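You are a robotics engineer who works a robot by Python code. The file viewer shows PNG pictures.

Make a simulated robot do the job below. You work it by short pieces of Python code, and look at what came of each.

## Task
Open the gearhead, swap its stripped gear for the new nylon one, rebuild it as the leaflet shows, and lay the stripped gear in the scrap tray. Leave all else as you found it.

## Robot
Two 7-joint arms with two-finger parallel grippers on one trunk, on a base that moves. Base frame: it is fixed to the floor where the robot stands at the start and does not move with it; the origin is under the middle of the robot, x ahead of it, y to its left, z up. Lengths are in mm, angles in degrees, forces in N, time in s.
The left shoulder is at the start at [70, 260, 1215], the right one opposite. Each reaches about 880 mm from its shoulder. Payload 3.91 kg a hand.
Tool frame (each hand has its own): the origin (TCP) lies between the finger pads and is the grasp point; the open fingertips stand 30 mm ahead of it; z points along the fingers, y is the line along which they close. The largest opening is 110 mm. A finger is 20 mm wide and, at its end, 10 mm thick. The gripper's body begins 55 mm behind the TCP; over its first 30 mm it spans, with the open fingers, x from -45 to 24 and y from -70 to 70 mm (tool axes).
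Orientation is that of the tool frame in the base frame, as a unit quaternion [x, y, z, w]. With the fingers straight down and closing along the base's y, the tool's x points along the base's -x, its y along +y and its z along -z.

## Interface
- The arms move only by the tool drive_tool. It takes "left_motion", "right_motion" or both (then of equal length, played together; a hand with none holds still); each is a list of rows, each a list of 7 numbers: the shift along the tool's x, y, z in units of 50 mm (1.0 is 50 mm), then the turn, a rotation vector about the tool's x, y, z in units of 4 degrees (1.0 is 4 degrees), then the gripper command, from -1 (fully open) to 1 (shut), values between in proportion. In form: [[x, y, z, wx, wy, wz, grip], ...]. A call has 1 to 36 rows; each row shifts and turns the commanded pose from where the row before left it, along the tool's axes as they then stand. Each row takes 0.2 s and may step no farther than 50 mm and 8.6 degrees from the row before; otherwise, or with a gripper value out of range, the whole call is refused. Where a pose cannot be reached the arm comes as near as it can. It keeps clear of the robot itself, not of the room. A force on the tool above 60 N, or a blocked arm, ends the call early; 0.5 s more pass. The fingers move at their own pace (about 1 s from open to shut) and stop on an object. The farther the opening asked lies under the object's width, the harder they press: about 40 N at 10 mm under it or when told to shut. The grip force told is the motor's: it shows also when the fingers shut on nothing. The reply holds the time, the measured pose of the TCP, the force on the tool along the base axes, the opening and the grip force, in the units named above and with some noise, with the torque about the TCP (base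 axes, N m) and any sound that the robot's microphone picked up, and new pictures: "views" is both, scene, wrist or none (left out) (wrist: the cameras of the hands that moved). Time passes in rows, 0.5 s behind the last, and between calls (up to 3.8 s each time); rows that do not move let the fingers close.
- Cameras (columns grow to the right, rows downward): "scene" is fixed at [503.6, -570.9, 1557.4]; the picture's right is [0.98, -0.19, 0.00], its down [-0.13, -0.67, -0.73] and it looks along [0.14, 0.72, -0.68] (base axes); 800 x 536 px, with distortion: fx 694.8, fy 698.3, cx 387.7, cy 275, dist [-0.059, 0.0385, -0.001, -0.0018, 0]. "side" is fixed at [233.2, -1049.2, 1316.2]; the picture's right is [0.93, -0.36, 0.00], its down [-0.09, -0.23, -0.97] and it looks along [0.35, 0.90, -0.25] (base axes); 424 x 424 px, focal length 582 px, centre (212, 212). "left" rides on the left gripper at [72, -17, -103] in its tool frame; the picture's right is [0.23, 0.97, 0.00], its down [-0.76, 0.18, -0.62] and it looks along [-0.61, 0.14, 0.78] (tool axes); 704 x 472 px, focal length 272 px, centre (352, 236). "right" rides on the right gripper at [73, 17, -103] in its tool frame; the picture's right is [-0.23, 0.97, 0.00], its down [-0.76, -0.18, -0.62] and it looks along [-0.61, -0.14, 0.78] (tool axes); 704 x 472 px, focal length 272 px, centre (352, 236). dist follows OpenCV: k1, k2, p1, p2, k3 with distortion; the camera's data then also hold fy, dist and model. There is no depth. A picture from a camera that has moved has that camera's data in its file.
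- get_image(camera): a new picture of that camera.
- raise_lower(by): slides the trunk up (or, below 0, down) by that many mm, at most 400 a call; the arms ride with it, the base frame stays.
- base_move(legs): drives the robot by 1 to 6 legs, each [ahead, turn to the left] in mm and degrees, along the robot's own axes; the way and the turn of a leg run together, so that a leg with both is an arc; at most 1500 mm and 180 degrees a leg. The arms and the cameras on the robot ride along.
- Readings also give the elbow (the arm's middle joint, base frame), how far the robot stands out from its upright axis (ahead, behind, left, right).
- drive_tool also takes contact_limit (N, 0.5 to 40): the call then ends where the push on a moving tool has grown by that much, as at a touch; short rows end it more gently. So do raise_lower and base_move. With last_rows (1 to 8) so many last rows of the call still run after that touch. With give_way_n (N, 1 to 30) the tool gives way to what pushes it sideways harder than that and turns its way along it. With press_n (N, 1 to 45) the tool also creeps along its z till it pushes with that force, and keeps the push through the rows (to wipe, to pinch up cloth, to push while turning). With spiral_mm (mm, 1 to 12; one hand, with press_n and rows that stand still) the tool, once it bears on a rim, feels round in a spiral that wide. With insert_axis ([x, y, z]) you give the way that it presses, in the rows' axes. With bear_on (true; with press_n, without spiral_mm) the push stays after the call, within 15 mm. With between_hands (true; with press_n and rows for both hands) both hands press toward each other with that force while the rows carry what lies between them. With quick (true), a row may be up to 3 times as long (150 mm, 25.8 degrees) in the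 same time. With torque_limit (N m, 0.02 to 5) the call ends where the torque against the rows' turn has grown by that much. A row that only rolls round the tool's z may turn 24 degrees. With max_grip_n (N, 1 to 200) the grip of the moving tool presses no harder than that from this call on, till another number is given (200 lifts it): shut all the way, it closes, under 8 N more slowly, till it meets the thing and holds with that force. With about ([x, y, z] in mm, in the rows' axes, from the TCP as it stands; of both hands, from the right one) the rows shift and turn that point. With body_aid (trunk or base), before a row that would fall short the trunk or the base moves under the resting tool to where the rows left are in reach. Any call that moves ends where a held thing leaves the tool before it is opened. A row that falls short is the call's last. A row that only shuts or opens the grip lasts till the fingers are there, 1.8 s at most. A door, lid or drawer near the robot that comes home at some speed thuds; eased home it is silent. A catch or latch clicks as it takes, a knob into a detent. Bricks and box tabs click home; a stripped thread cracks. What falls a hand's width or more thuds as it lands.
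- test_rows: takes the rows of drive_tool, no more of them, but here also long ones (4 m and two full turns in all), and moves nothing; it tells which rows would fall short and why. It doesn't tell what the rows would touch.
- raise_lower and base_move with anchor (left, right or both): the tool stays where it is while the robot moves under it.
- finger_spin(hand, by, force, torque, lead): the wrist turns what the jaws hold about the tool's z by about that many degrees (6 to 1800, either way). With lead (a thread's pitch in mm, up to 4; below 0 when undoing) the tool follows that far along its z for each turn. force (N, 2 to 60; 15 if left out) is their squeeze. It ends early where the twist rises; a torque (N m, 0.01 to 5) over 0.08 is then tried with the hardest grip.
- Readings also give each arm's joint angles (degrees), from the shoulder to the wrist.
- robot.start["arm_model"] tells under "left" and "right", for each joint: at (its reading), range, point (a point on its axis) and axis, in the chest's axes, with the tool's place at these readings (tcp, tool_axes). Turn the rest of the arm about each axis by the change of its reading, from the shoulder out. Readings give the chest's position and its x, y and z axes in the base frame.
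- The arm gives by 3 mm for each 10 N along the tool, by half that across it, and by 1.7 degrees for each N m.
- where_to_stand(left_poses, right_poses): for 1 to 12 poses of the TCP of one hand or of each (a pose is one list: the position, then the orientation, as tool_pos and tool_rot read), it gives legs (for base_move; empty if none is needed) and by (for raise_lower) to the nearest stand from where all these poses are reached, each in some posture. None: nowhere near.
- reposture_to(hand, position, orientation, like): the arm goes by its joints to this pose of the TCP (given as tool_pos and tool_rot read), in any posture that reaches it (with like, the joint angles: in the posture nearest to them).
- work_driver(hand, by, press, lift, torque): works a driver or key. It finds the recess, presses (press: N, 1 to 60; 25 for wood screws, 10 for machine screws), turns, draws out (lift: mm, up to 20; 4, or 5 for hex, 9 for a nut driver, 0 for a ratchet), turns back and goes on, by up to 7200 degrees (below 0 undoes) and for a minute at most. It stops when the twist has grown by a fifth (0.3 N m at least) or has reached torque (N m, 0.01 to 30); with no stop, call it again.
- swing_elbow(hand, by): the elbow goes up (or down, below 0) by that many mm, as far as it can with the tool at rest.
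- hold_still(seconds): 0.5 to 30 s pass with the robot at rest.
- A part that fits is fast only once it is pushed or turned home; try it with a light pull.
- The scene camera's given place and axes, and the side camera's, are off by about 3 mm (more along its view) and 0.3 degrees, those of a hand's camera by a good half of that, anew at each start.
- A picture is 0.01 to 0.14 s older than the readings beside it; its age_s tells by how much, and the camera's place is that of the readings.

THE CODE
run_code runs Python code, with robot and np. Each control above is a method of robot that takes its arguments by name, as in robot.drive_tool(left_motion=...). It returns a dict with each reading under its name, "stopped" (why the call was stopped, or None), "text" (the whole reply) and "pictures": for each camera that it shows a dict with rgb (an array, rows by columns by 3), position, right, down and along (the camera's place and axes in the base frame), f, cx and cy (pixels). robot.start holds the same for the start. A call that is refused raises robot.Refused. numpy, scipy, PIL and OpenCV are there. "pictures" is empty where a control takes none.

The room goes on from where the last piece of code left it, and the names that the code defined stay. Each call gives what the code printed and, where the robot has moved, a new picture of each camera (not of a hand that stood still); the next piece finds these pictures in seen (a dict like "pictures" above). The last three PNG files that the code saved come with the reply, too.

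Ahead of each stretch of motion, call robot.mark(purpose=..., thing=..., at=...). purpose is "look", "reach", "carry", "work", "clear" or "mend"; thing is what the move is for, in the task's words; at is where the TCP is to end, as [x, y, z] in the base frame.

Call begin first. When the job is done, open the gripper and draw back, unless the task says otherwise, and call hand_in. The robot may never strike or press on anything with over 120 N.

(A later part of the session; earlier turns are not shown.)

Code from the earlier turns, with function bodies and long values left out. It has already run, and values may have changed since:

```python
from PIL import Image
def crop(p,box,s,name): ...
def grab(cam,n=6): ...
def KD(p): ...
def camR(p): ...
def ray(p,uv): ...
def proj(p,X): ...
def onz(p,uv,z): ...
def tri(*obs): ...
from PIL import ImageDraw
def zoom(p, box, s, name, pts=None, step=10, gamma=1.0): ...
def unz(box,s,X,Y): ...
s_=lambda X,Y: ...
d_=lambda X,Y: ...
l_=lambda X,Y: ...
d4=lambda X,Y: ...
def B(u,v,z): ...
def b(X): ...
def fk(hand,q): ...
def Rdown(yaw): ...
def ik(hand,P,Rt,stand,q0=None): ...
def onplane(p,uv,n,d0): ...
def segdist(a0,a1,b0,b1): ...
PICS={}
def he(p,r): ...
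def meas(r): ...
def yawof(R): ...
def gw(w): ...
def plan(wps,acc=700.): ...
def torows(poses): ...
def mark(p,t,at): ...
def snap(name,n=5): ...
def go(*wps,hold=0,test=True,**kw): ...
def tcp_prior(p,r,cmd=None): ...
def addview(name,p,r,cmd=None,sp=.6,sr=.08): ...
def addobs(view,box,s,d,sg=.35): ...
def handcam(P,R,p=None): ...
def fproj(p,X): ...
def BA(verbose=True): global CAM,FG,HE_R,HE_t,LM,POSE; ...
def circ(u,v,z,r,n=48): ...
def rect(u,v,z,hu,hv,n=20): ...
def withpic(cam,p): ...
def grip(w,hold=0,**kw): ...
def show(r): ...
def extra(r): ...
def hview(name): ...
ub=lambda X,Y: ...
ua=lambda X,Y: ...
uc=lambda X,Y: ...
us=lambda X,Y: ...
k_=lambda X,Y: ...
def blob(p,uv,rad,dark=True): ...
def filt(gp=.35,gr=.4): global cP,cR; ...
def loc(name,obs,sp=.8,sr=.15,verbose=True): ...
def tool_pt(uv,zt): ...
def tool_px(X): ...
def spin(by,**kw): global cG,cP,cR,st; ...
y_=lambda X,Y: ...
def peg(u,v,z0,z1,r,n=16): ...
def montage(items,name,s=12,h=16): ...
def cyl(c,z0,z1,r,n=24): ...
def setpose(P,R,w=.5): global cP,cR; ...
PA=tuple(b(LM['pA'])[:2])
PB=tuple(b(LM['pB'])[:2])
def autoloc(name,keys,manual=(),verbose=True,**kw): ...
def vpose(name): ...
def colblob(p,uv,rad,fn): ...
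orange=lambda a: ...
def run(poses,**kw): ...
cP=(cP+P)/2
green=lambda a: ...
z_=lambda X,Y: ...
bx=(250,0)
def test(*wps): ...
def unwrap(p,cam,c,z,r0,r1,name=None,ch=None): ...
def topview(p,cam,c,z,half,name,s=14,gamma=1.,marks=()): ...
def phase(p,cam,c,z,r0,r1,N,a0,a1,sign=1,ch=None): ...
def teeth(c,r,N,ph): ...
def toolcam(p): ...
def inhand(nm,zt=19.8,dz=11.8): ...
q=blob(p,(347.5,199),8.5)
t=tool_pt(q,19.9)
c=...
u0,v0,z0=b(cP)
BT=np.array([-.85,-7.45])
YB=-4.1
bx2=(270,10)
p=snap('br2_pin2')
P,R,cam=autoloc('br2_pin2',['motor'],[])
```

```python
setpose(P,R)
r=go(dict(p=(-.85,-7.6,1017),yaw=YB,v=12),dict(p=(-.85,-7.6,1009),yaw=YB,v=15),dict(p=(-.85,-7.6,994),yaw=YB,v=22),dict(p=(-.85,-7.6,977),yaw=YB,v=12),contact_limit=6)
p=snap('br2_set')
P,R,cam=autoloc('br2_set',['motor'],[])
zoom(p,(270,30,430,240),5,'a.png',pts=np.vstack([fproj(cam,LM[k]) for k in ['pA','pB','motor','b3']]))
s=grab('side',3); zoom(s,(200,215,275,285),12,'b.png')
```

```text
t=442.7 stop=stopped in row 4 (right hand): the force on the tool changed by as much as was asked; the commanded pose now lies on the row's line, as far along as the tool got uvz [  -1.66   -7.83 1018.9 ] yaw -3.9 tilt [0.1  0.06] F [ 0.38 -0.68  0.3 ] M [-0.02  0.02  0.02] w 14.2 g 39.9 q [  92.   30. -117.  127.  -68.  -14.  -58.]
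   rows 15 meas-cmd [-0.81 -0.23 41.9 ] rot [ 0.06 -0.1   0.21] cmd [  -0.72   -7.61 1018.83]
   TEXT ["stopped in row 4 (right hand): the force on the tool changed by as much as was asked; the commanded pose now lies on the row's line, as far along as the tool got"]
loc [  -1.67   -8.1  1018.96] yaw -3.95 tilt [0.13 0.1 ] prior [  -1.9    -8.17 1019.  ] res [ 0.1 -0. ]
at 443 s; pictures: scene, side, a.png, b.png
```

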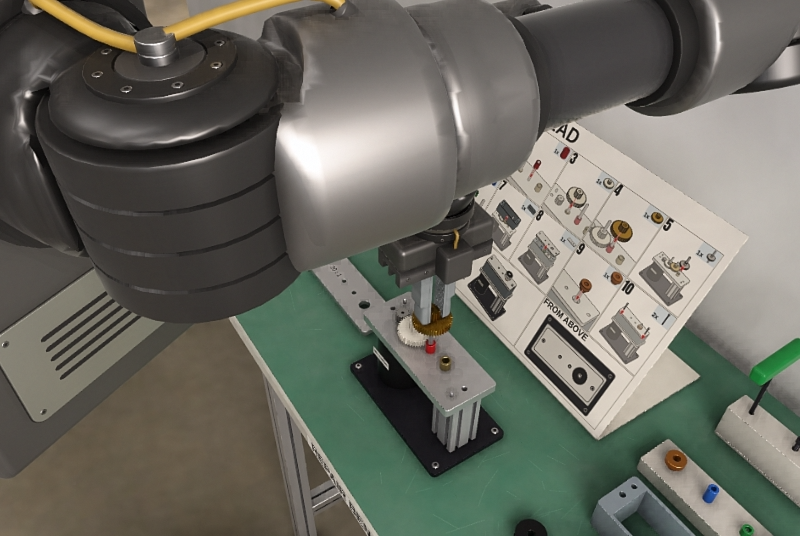

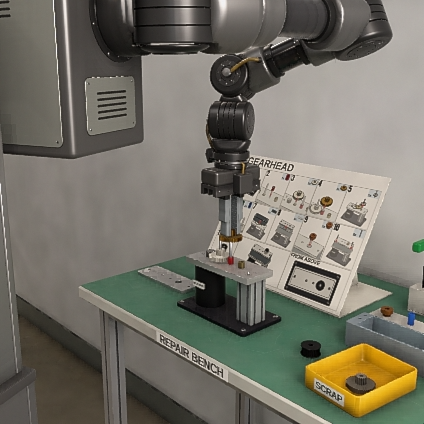

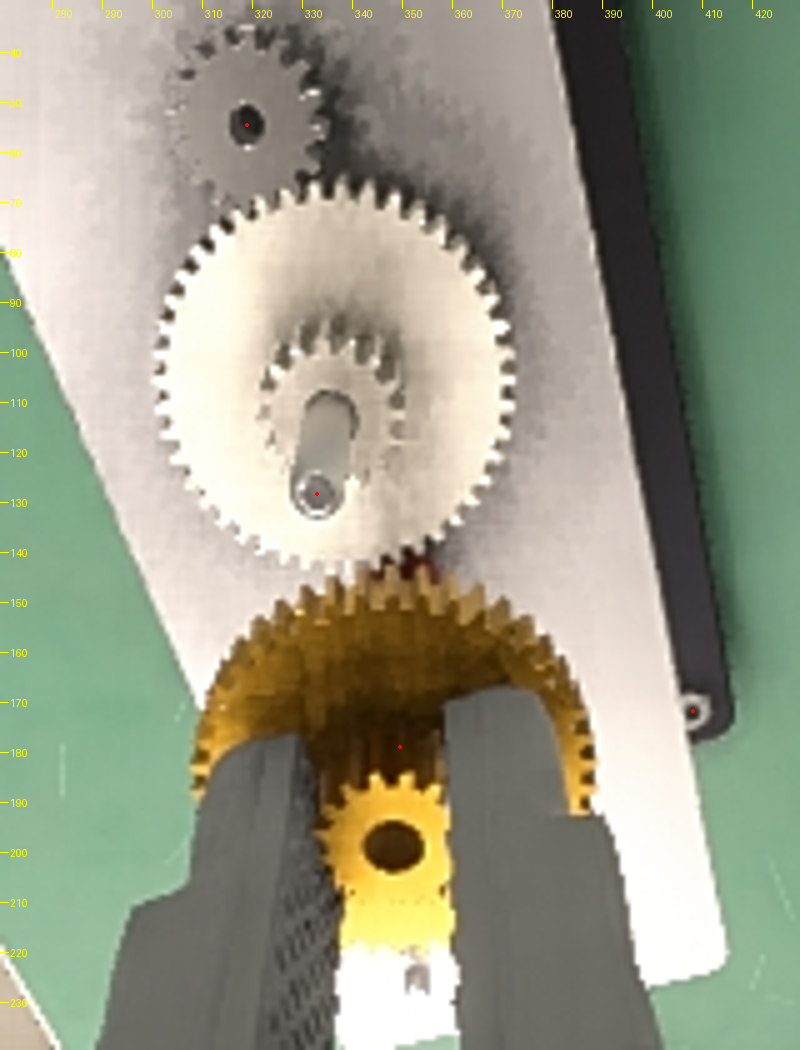

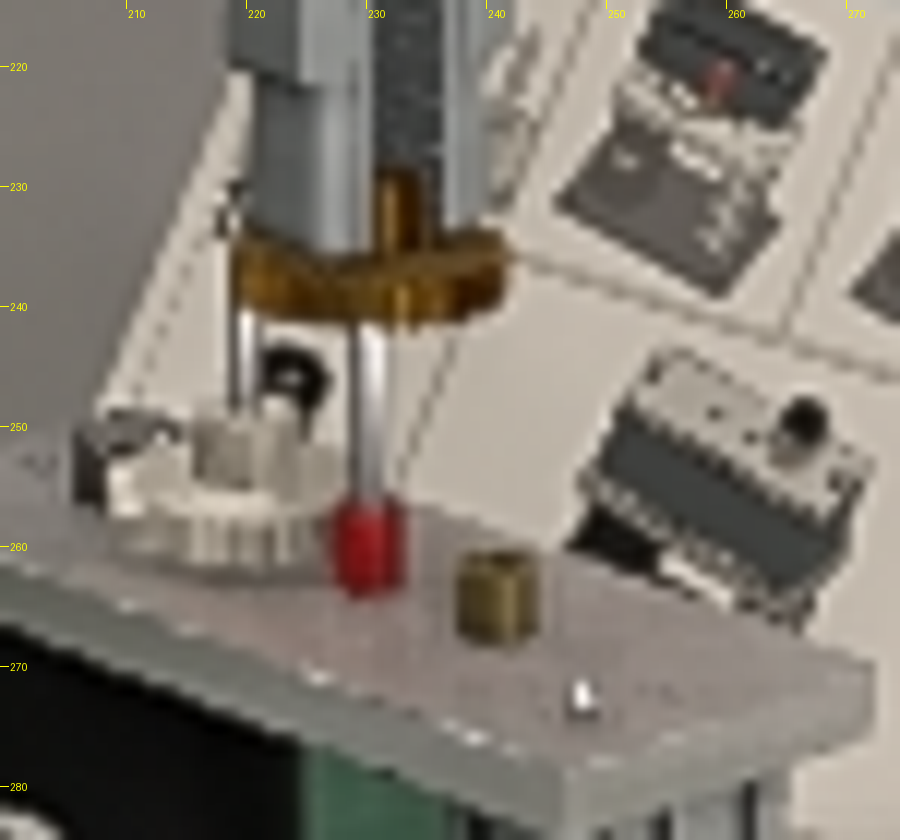

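```python
setpose(P,R); z0=b(cP)[2]
r=go(dict(p=(-.9,-7.45,z0+.2),yaw=YB,v=5),dict(p=(-.9,-7.45,1015),yaw=YB,v=10),dict(p=(-.9,-7.45,1009),yaw=YB,v=15),dict(p=(-.9,-7.45,994),yaw=YB,v=22),dict(p=(-.9,-7.45,977),yaw=YB,v=12),contact_limit=7)
p=snap('br2_set')
P,R,cam=autoloc('br2_set',['motor'],[])
zoom(p,(270,30,430,240),5,'a.png',pts=np.vstack([fproj(cam,LM[k]) for k in ['pA','pB','motor','b3']]))
s=grab('side',3); zoom(s,(200,215,275,285),12,'b.png')
```

```text
t=446.6 stop=stopped in row 16 (right hand): the force on the tool changed by as much as was asked; the commanded pose now lies on the row's line, as far along as the tool got uvz [  0.54  -6.87 982.1 ] yaw -3.9 tilt [0.1  0.06] F [-0.52 -0.23  1.3 ] M [-0.02 -0.02 -0.04] w 14.2 g 40.1 q [  87.   30. -118.  123.  -66.  -18.  -62.]
   rows 16 meas-cmd [1.44 0.58 5.1 ] rot [ 0.06 -0.1   0.21] cmd [ -0.9   -7.45 982.1 ]
   TEXT ["stopped in row 16 (right hand): the force on the tool changed by as much as was asked; the commanded pose now lies on the row's line, as far along as the tool got"]
loc [ -0.15  -6.94 982.5 ] yaw -3.91 tilt [0.11 0.05] prior [  0.18  -6.62 982.43] res [-0.1  0.1]
at 447 s; pictures: scene, right, side, a.png, b.png
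```

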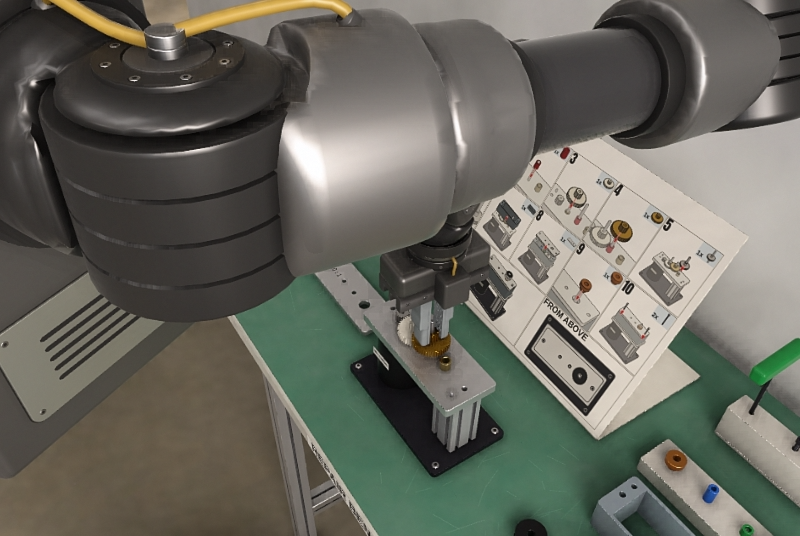

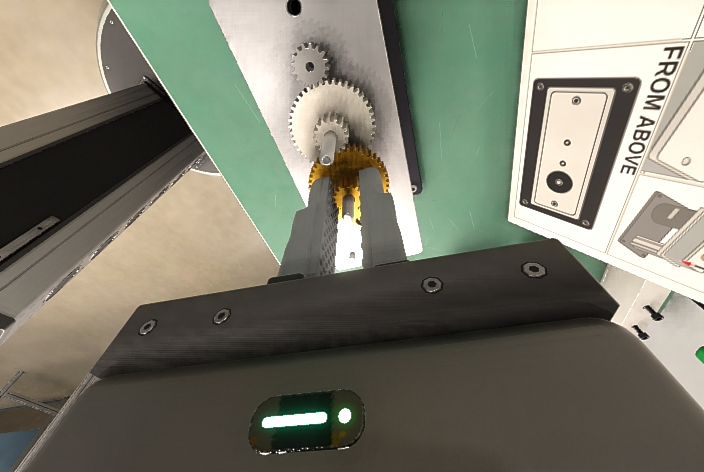

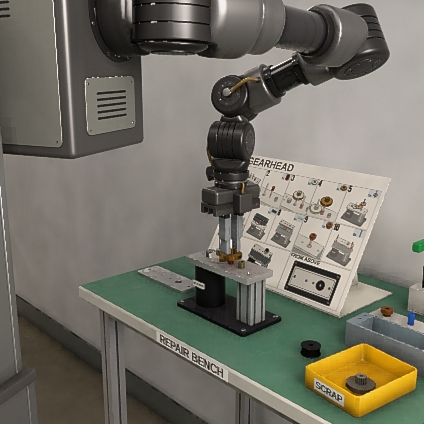

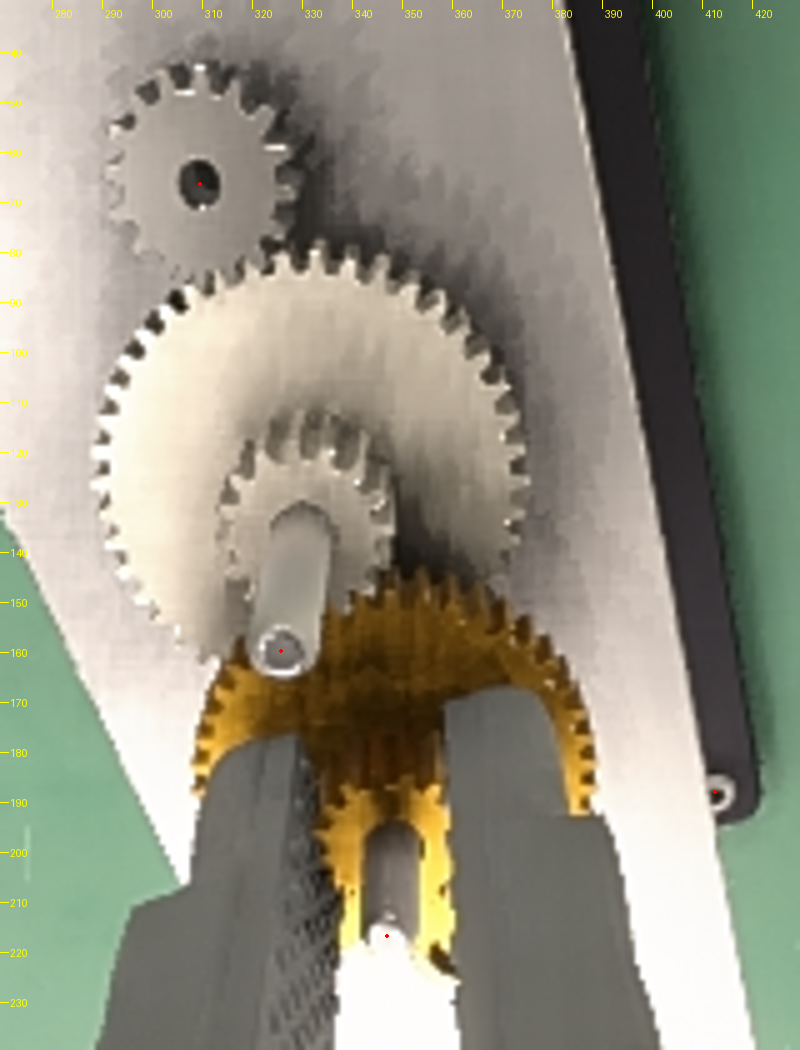

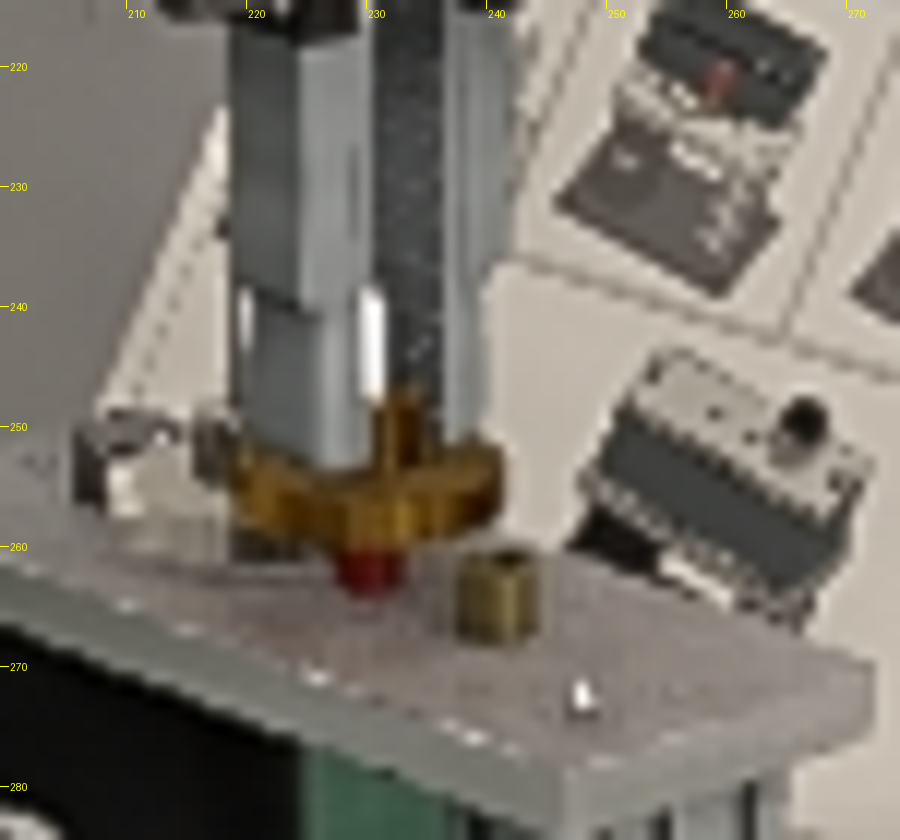

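```python
bx3=(270,30)
P,R,cam=autoloc('br2_set',['motor','T1'],[('pA',unz(bx3,5,281,649),.3),('b3',unz(bx3,5,715,794),.4)])
mark('clear','brass gear',(PB[0],PB[1],1030))
r=grip(30)
p=snap('br2_rel'); P,R,cam=autoloc('br2_rel',['motor','T1'],[('pA',unz(bx3,5,281,649),.6),('b3',unz(bx3,5,715,794),.6)])
print('pinion',[phase(p,cam,PB,960.8,7.3,8.7,16,*a) for a in [(0,180),(-30,60),(120,210)]],'wheel',phase(p,cam,PB,948.8,21.3,22.6,44,30,85))
topview(p,cam,PB,960.8,26,'a.png',marks=teeth(PB,9,16,18))
p0=PICS['brass_low'][0]; P0_,R0x,cam0=autoloc('brass_low',['motor','b4'],[('pA',unz(bx,5,407,795),.3)])
topview(p0,cam0,PB,960.8,26,'b.png',marks=teeth(PB,9,16,21.6))
s=grab('side',3); zoom(s,(200,215,275,285),12,'c.png')
```

```text
loc [ -0.14  -7.01 982.62] yaw -3.89 tilt [0.13 0.14] prior [  0.18  -6.62 982.43] res [-0.1  0.3  0.  -0.5  0.  -0.1]
t=447.2 stop=None uvz [  0.05  -7.85 981.6 ] yaw -3.9 tilt [0.1  0.06] F [-0.08  0.07  0.1 ] M [ 0.02 -0.02  0.05] w 30.4 g 0.1 q [  87.   30. -118.  123.  -66.  -18.  -62.]
   rows 1 meas-cmd [ 0.95 -0.4  -0.5 ] rot [ 0.06 -0.1   0.21] cmd [ -0.9   -7.45 982.1 ]
loc [ -0.48  -7.81 981.17] yaw -3.87 tilt [0.16 0.07] prior [ -0.66  -8.11 982.  ] res [-0.3 -0.8  0.5 -0.7  0.1  0.7]
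pinion [(np.float64(16.86), np.float64(24.0)), (np.float64(15.96), np.float64(40.0)), (np.float64(19.74), np.float64(18.1))] wheel (np.float64(6.98), np.float64(8.7))
loc [ -1.    -7.87 980.  ] yaw -0.25 tilt [-0.07 -0.02] prior [ -1.14  -8.63 980.33] res [ 0.3 -0.2 -0.5  0.1]
at 447 s; pictures: scene, right, side, a.png, b.png, c.png
```

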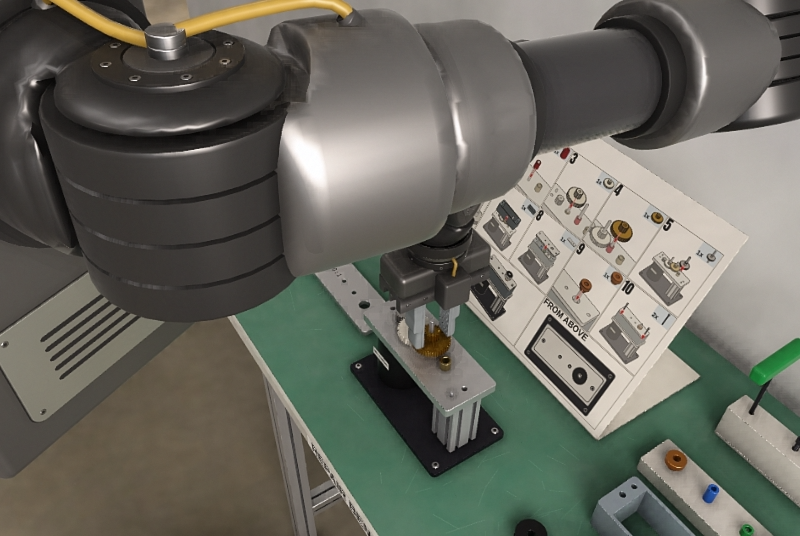

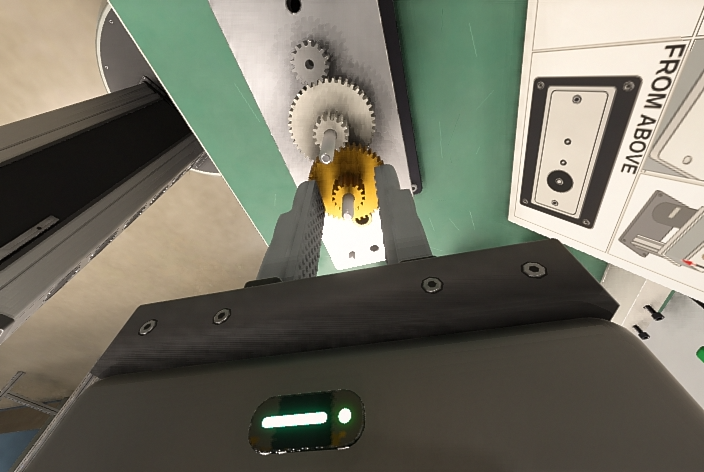

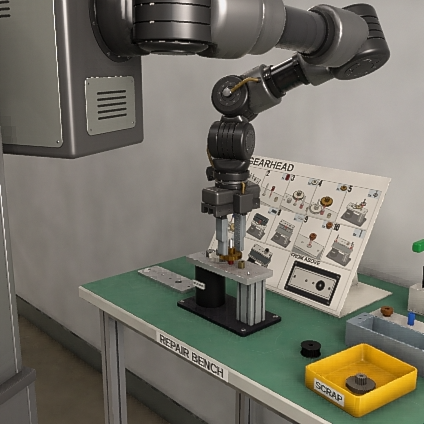

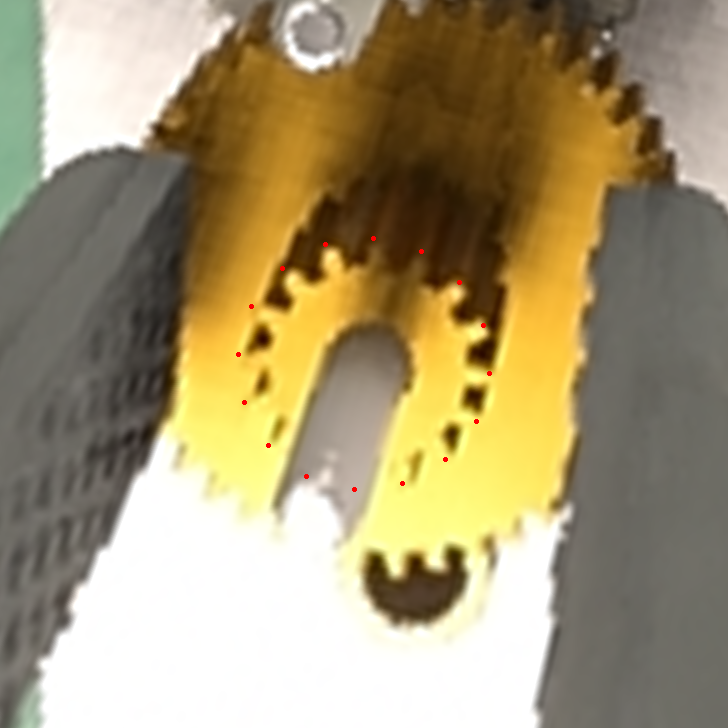

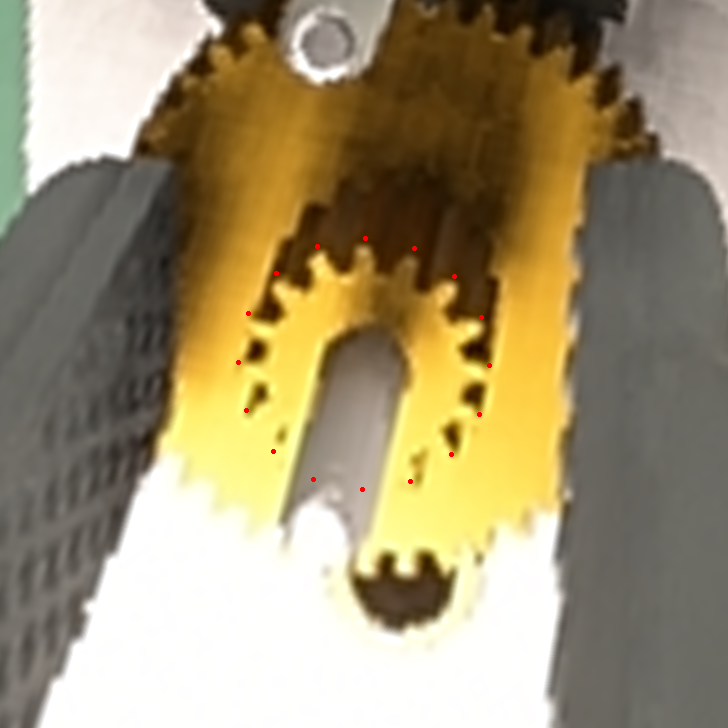

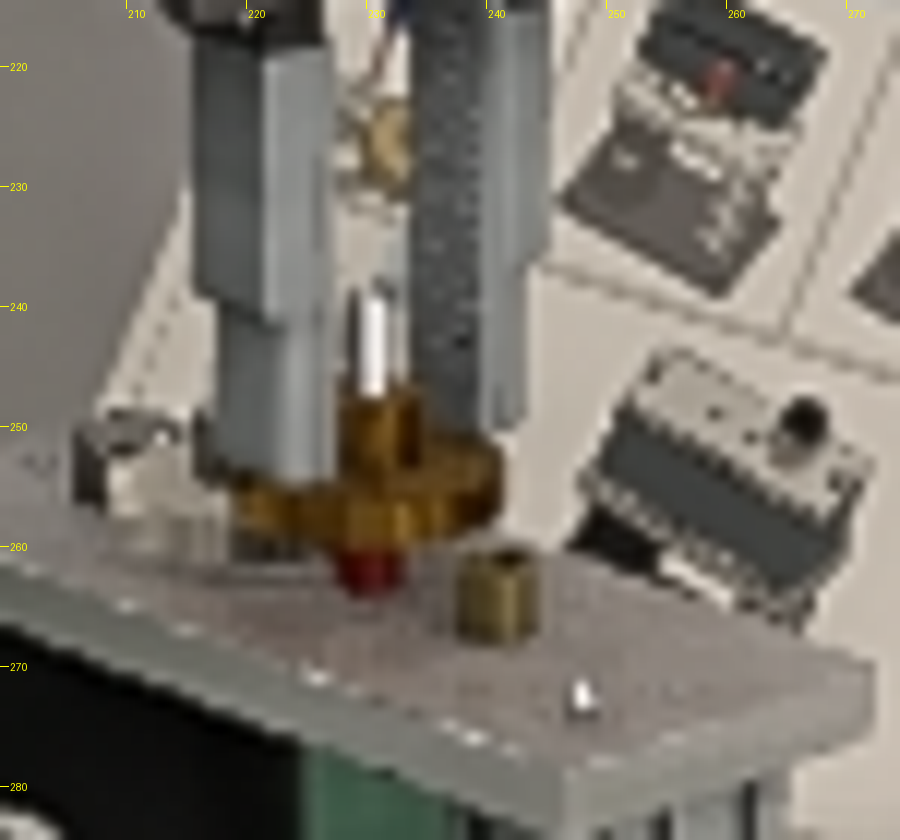

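```python
def strip(names,box,s,fn,gamma=1.):
    ims=[]
    for n in names:
        zoom(PICS[n][0],box,s,'t.png',gamma=gamma); im=Image.open('t.png').copy(); ImageDraw.Draw(im).text((40,30),n,fill=(255,0,0)); ims.append(np.array(im))
    Image.fromarray(np.hstack(ims)).save(fn)
import os
strip(['out_grip','out_up','out_high'],(295,100,405,260),5,'a.png')
strip(['out_set','out_rel','out_low'],(295,100,405,260),5,'b.png')
os.remove('t.png')
for n in ['out_grip','out_up','out_high','out_low2','out_set','out_rel']: print(n,b(vpose(n)[0]),PICS[n][1]['right_width'])
print(PICS['blue_rel'][1]['right_width'],PICS['green_rel'][1]['right_width'])
```

```text
out_grip [  -0.15  -37.86 1006.03] 7.7
out_up [  -1.3   -37.76 1045.67] 7.6
out_high [ 182.9  -401.18  999.6 ] 7.6
out_low2 [ 183.31 -400.6   931.3 ] 7.6
out_set [ 183.04 -400.75  907.4 ] 7.6
out_rel [ 183.07 -400.59  907.37] 22.4
23.9 23.9
at 447 s; pictures: a.png, b.png
```

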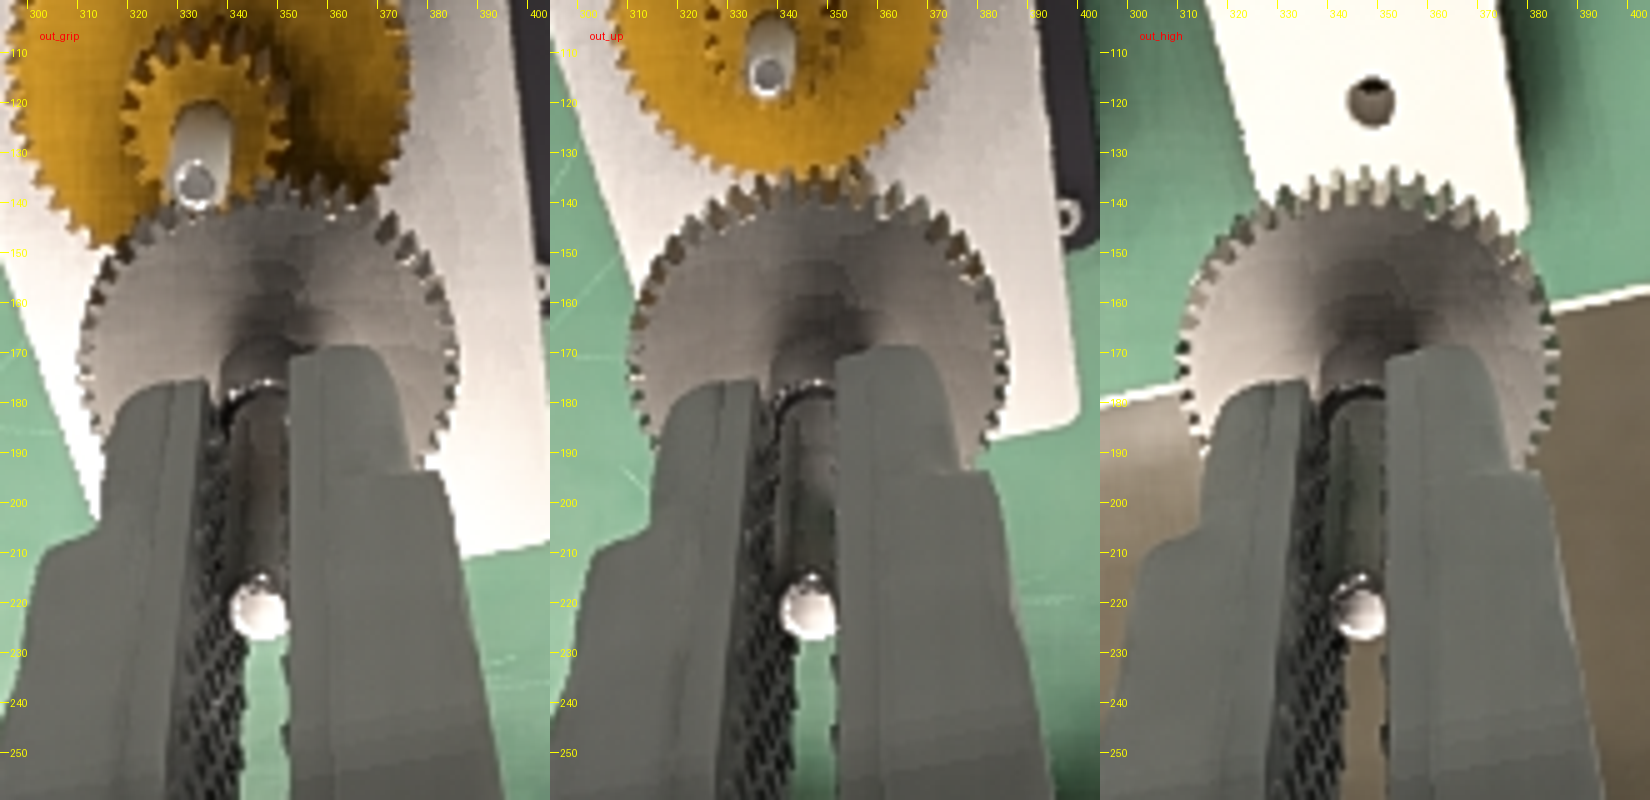

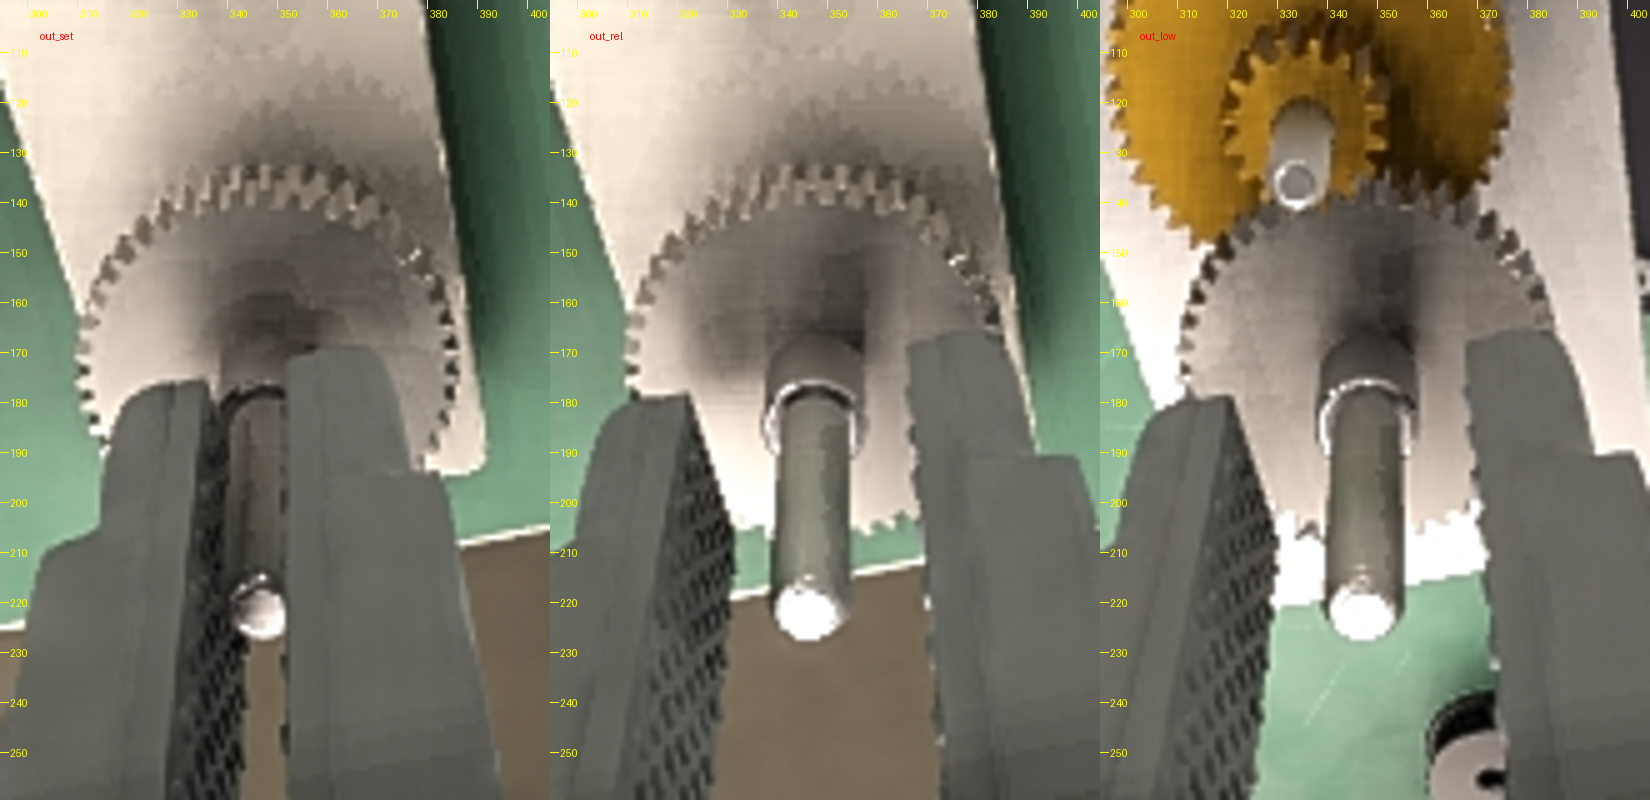

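```python
u0,v0,z0=b(cP)
mark('reach','output gear',(183,-400.6,907.4))
r=go(dict(p=(u0,v0,1005),keep=True,v=100),dict(p=(u0,v0,1040),yaw=-3,r=20),dict(p=(183,-400.6,1020),yaw=0,r=60,w=22),dict(p=(183,-400.6,940),yaw=0,v=160),dict(p=(183,-400.6,930),yaw=0,v=25))
p=snap('out2_pre')
zoom(p,(280,80,420,240),6,'a.png')
```

```text
t=451.3 stop=None uvz [ 183.24 -401.59  930.7 ] yaw -0.4 tilt [ 0.06 -0.09] F [ 1.26  0.48 -0.1 ] M [ 0.02  0.05 -0.01] w 22.3 g 0.0 q [  84.   71. -127.   75.  -48.    8. -147.]
   rows 18 meas-cmd [ 0.24 -0.99  0.7 ] rot [-0.09 -0.06 -0.36] cmd [ 183.  -400.6  930. ]
at 451 s; pictures: scene, right, side, a.png
```

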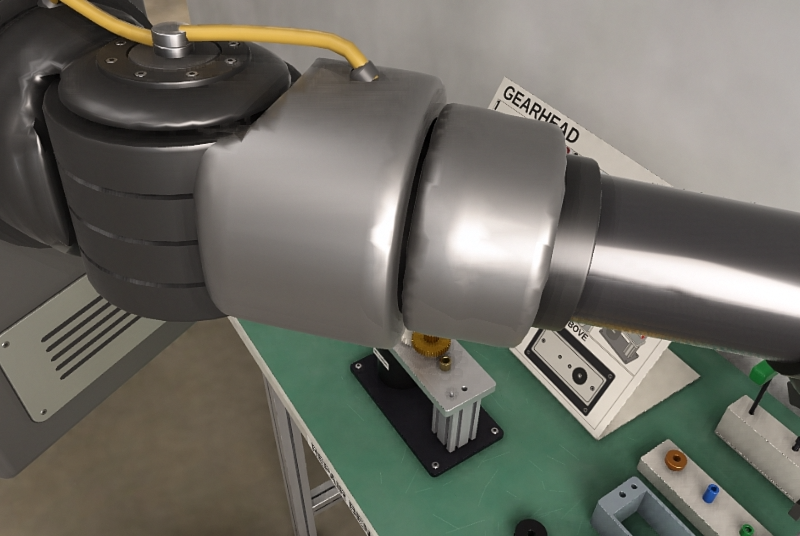

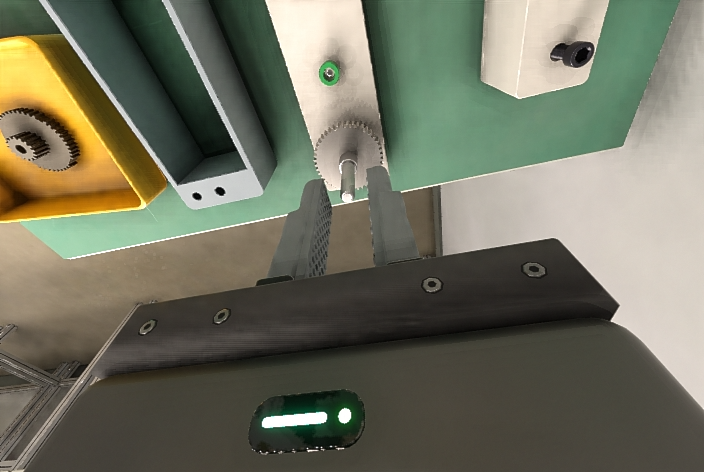

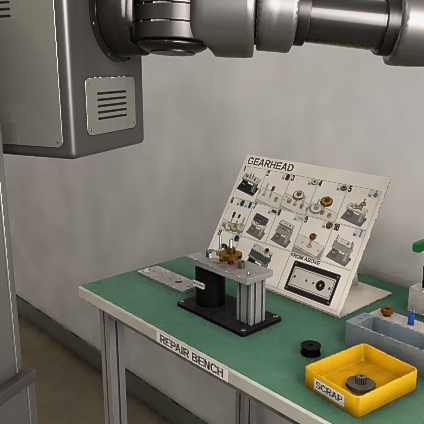

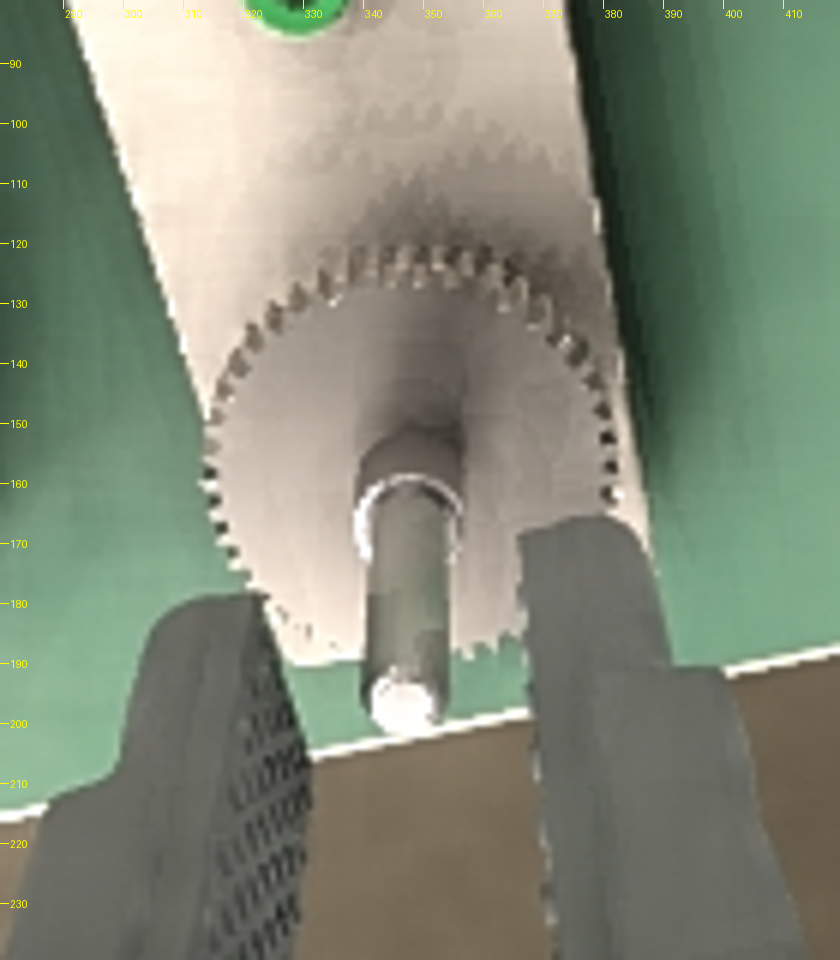

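```python
P,R=vpose('out2_pre'); cam=handcam(P,R,PICS['out2_pre'][0]); c=b(onz(cam,unz((280,80),6,405,706),908.6)); print(b(P),c)
c0=b(onz(handcam(*vpose('out_rel'),PICS['out_rel'][0]),unz((295,100),5,257,613),908.6)); print(c0)
setpose(cP+.6*(P-cP),R)
r=go(dict(p=(c[0]+.3,c[1],915),yaw=0,v=60),dict(p=(c[0]+.3,c[1],907.4),yaw=0,v=25),contact_limit=4)
p=snap('out2_low')
strip(['out2_low','out_rel','out_low'],(295,100,405,260),5,'b.png'); os.remove('t.png')
```

```text
[ 182.97 -401.31  930.07] [ 182.49 -401.48  908.6 ]
[ 182.41 -400.58  908.6 ]
t=452.7 stop=None uvz [ 182.75 -400.65  907.1 ] yaw 0.1 tilt [-0.09 -0.06] F [ 0.24  0.34 -0.3 ] M [ 0.01 -0.06  0.03] w 22.3 g 0.0 q [  80.   69. -127.   72.  -44.    9. -147.]
   rows 4 meas-cmd [-0.04  0.83 -0.3 ] rot [-0.06  0.09  0.14] cmd [ 182.79 -401.48  907.4 ]
at 453 s; pictures: scene, right, side, b.png
```

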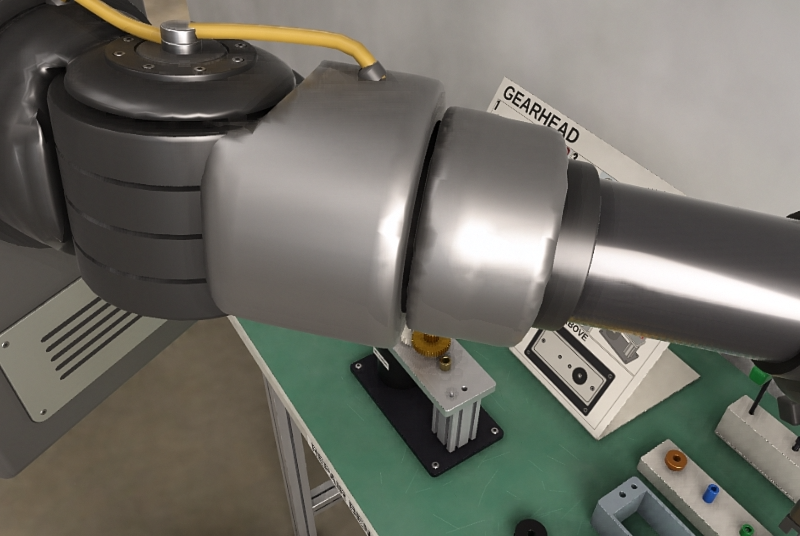

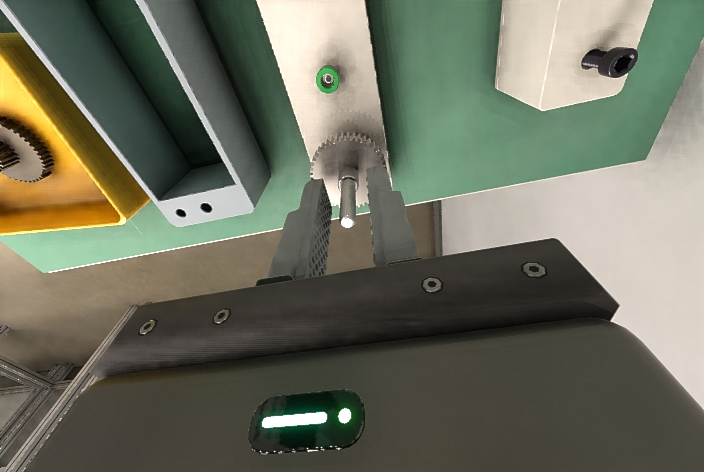

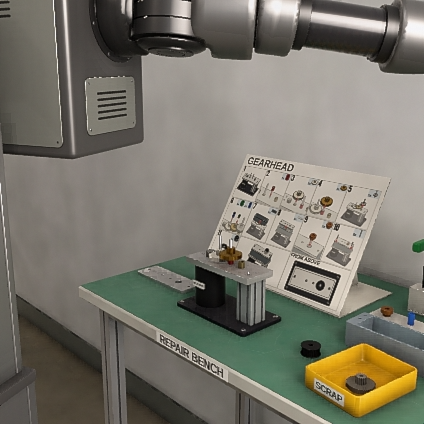

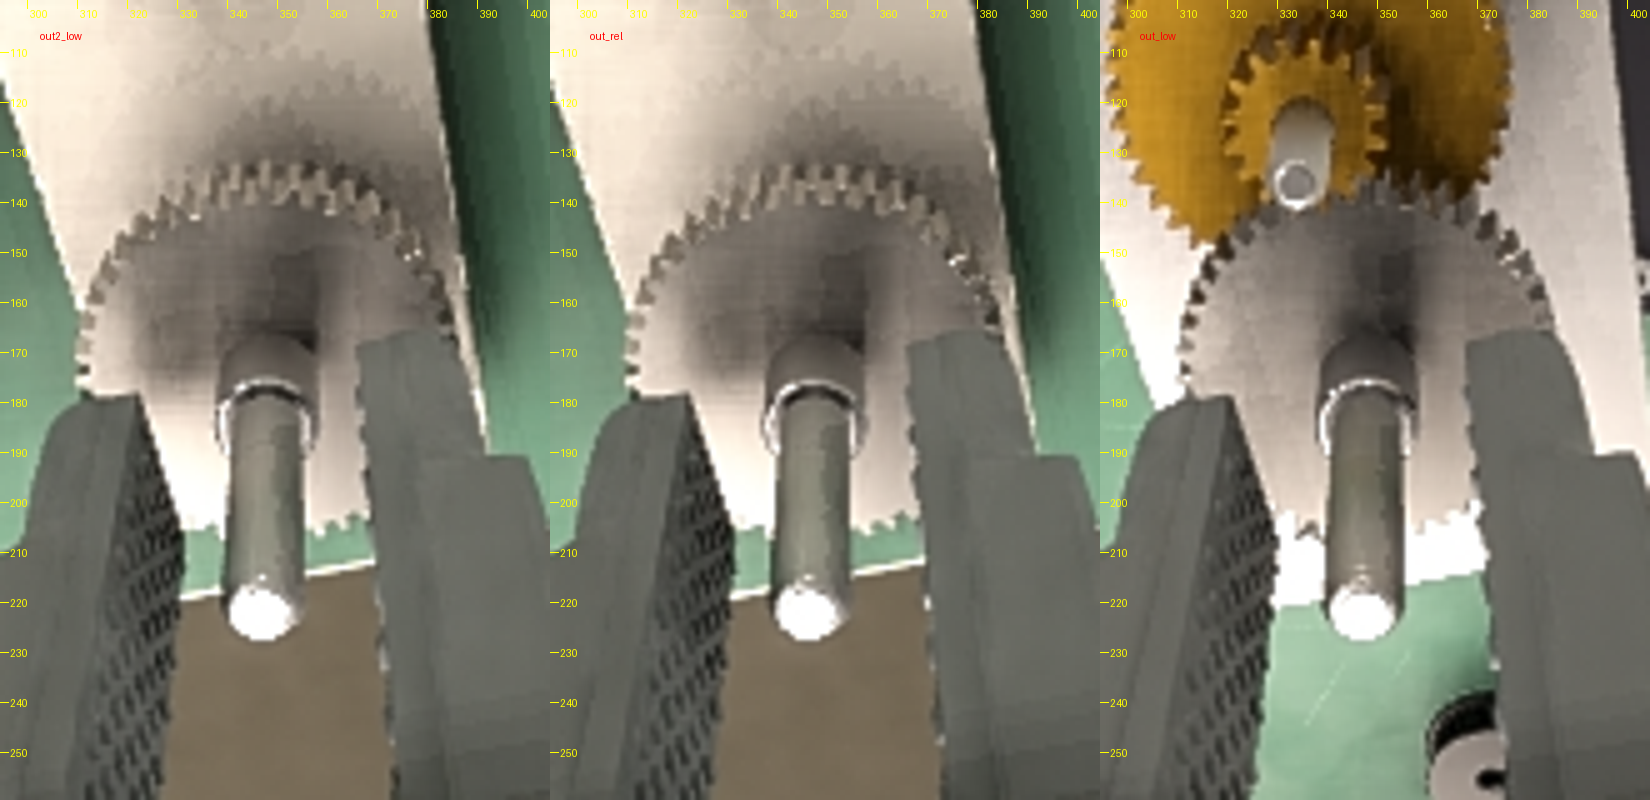

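```python
r=grip(0,max_grip_n=200)
p=snap('out2_grip')
for nm in ['out_grip','out_up','out_high','out_set','out2_grip']:
    pp=PICS[nm][0]; cam=toolcam(pp)
    print(nm,[phase(pp,cam,(0,0),1000-47.5,21.3,22.6,44,*a) for a in [(-15,50),(50,130),(130,185)]])
strip(['out2_grip','out_set','out_grip'],(295,100,405,260),5,'b.png'); os.remove('t.png')
topview(p,toolcam(p),(0,0),952.5,27,'a.png',marks=teeth((0,0),23,44,4))
```

```text
t=453.5 stop=None uvz [ 182.65 -400.08  906.9 ] yaw 0.1 tilt [0. 0.] F [ 0.54  0.01 -0.02] M [-0.   -0.06 -0.01] w 7.3 g 39.9 q [  80.   69. -127.   73.  -44.    9. -147.]
   rows 1 meas-cmd [-0.14  1.4  -0.5 ] rot [0.   0.   0.14] cmd [ 182.79 -401.48  907.4 ]
out_grip [(np.float64(2.91), np.float64(12.9)), (np.float64(7.95), np.float64(2.9)), (np.float64(5.94), np.float64(14.7))]
out_up [(np.float64(2.84), np.float64(9.1)), (np.float64(5.18), np.float64(3.0)), (np.float64(5.82), np.float64(12.0))]
out_high [(np.float64(2.44), np.float64(8.2)), (np.float64(6.93), np.float64(10.7)), (np.float64(6.05), np.float64(28.5))]
out_set [(np.float64(2.65), np.float64(14.2)), (np.float64(6.73), np.float64(7.3)), (np.float64(5.96), np.float64(24.4))]
out2_grip [(np.float64(1.16), np.float64(10.4)), (np.float64(6.38), np.float64(7.9)), (np.float64(7.37), np.float64(25.2))]
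at 454 s; pictures: scene, right, side, b.png, a.png
```

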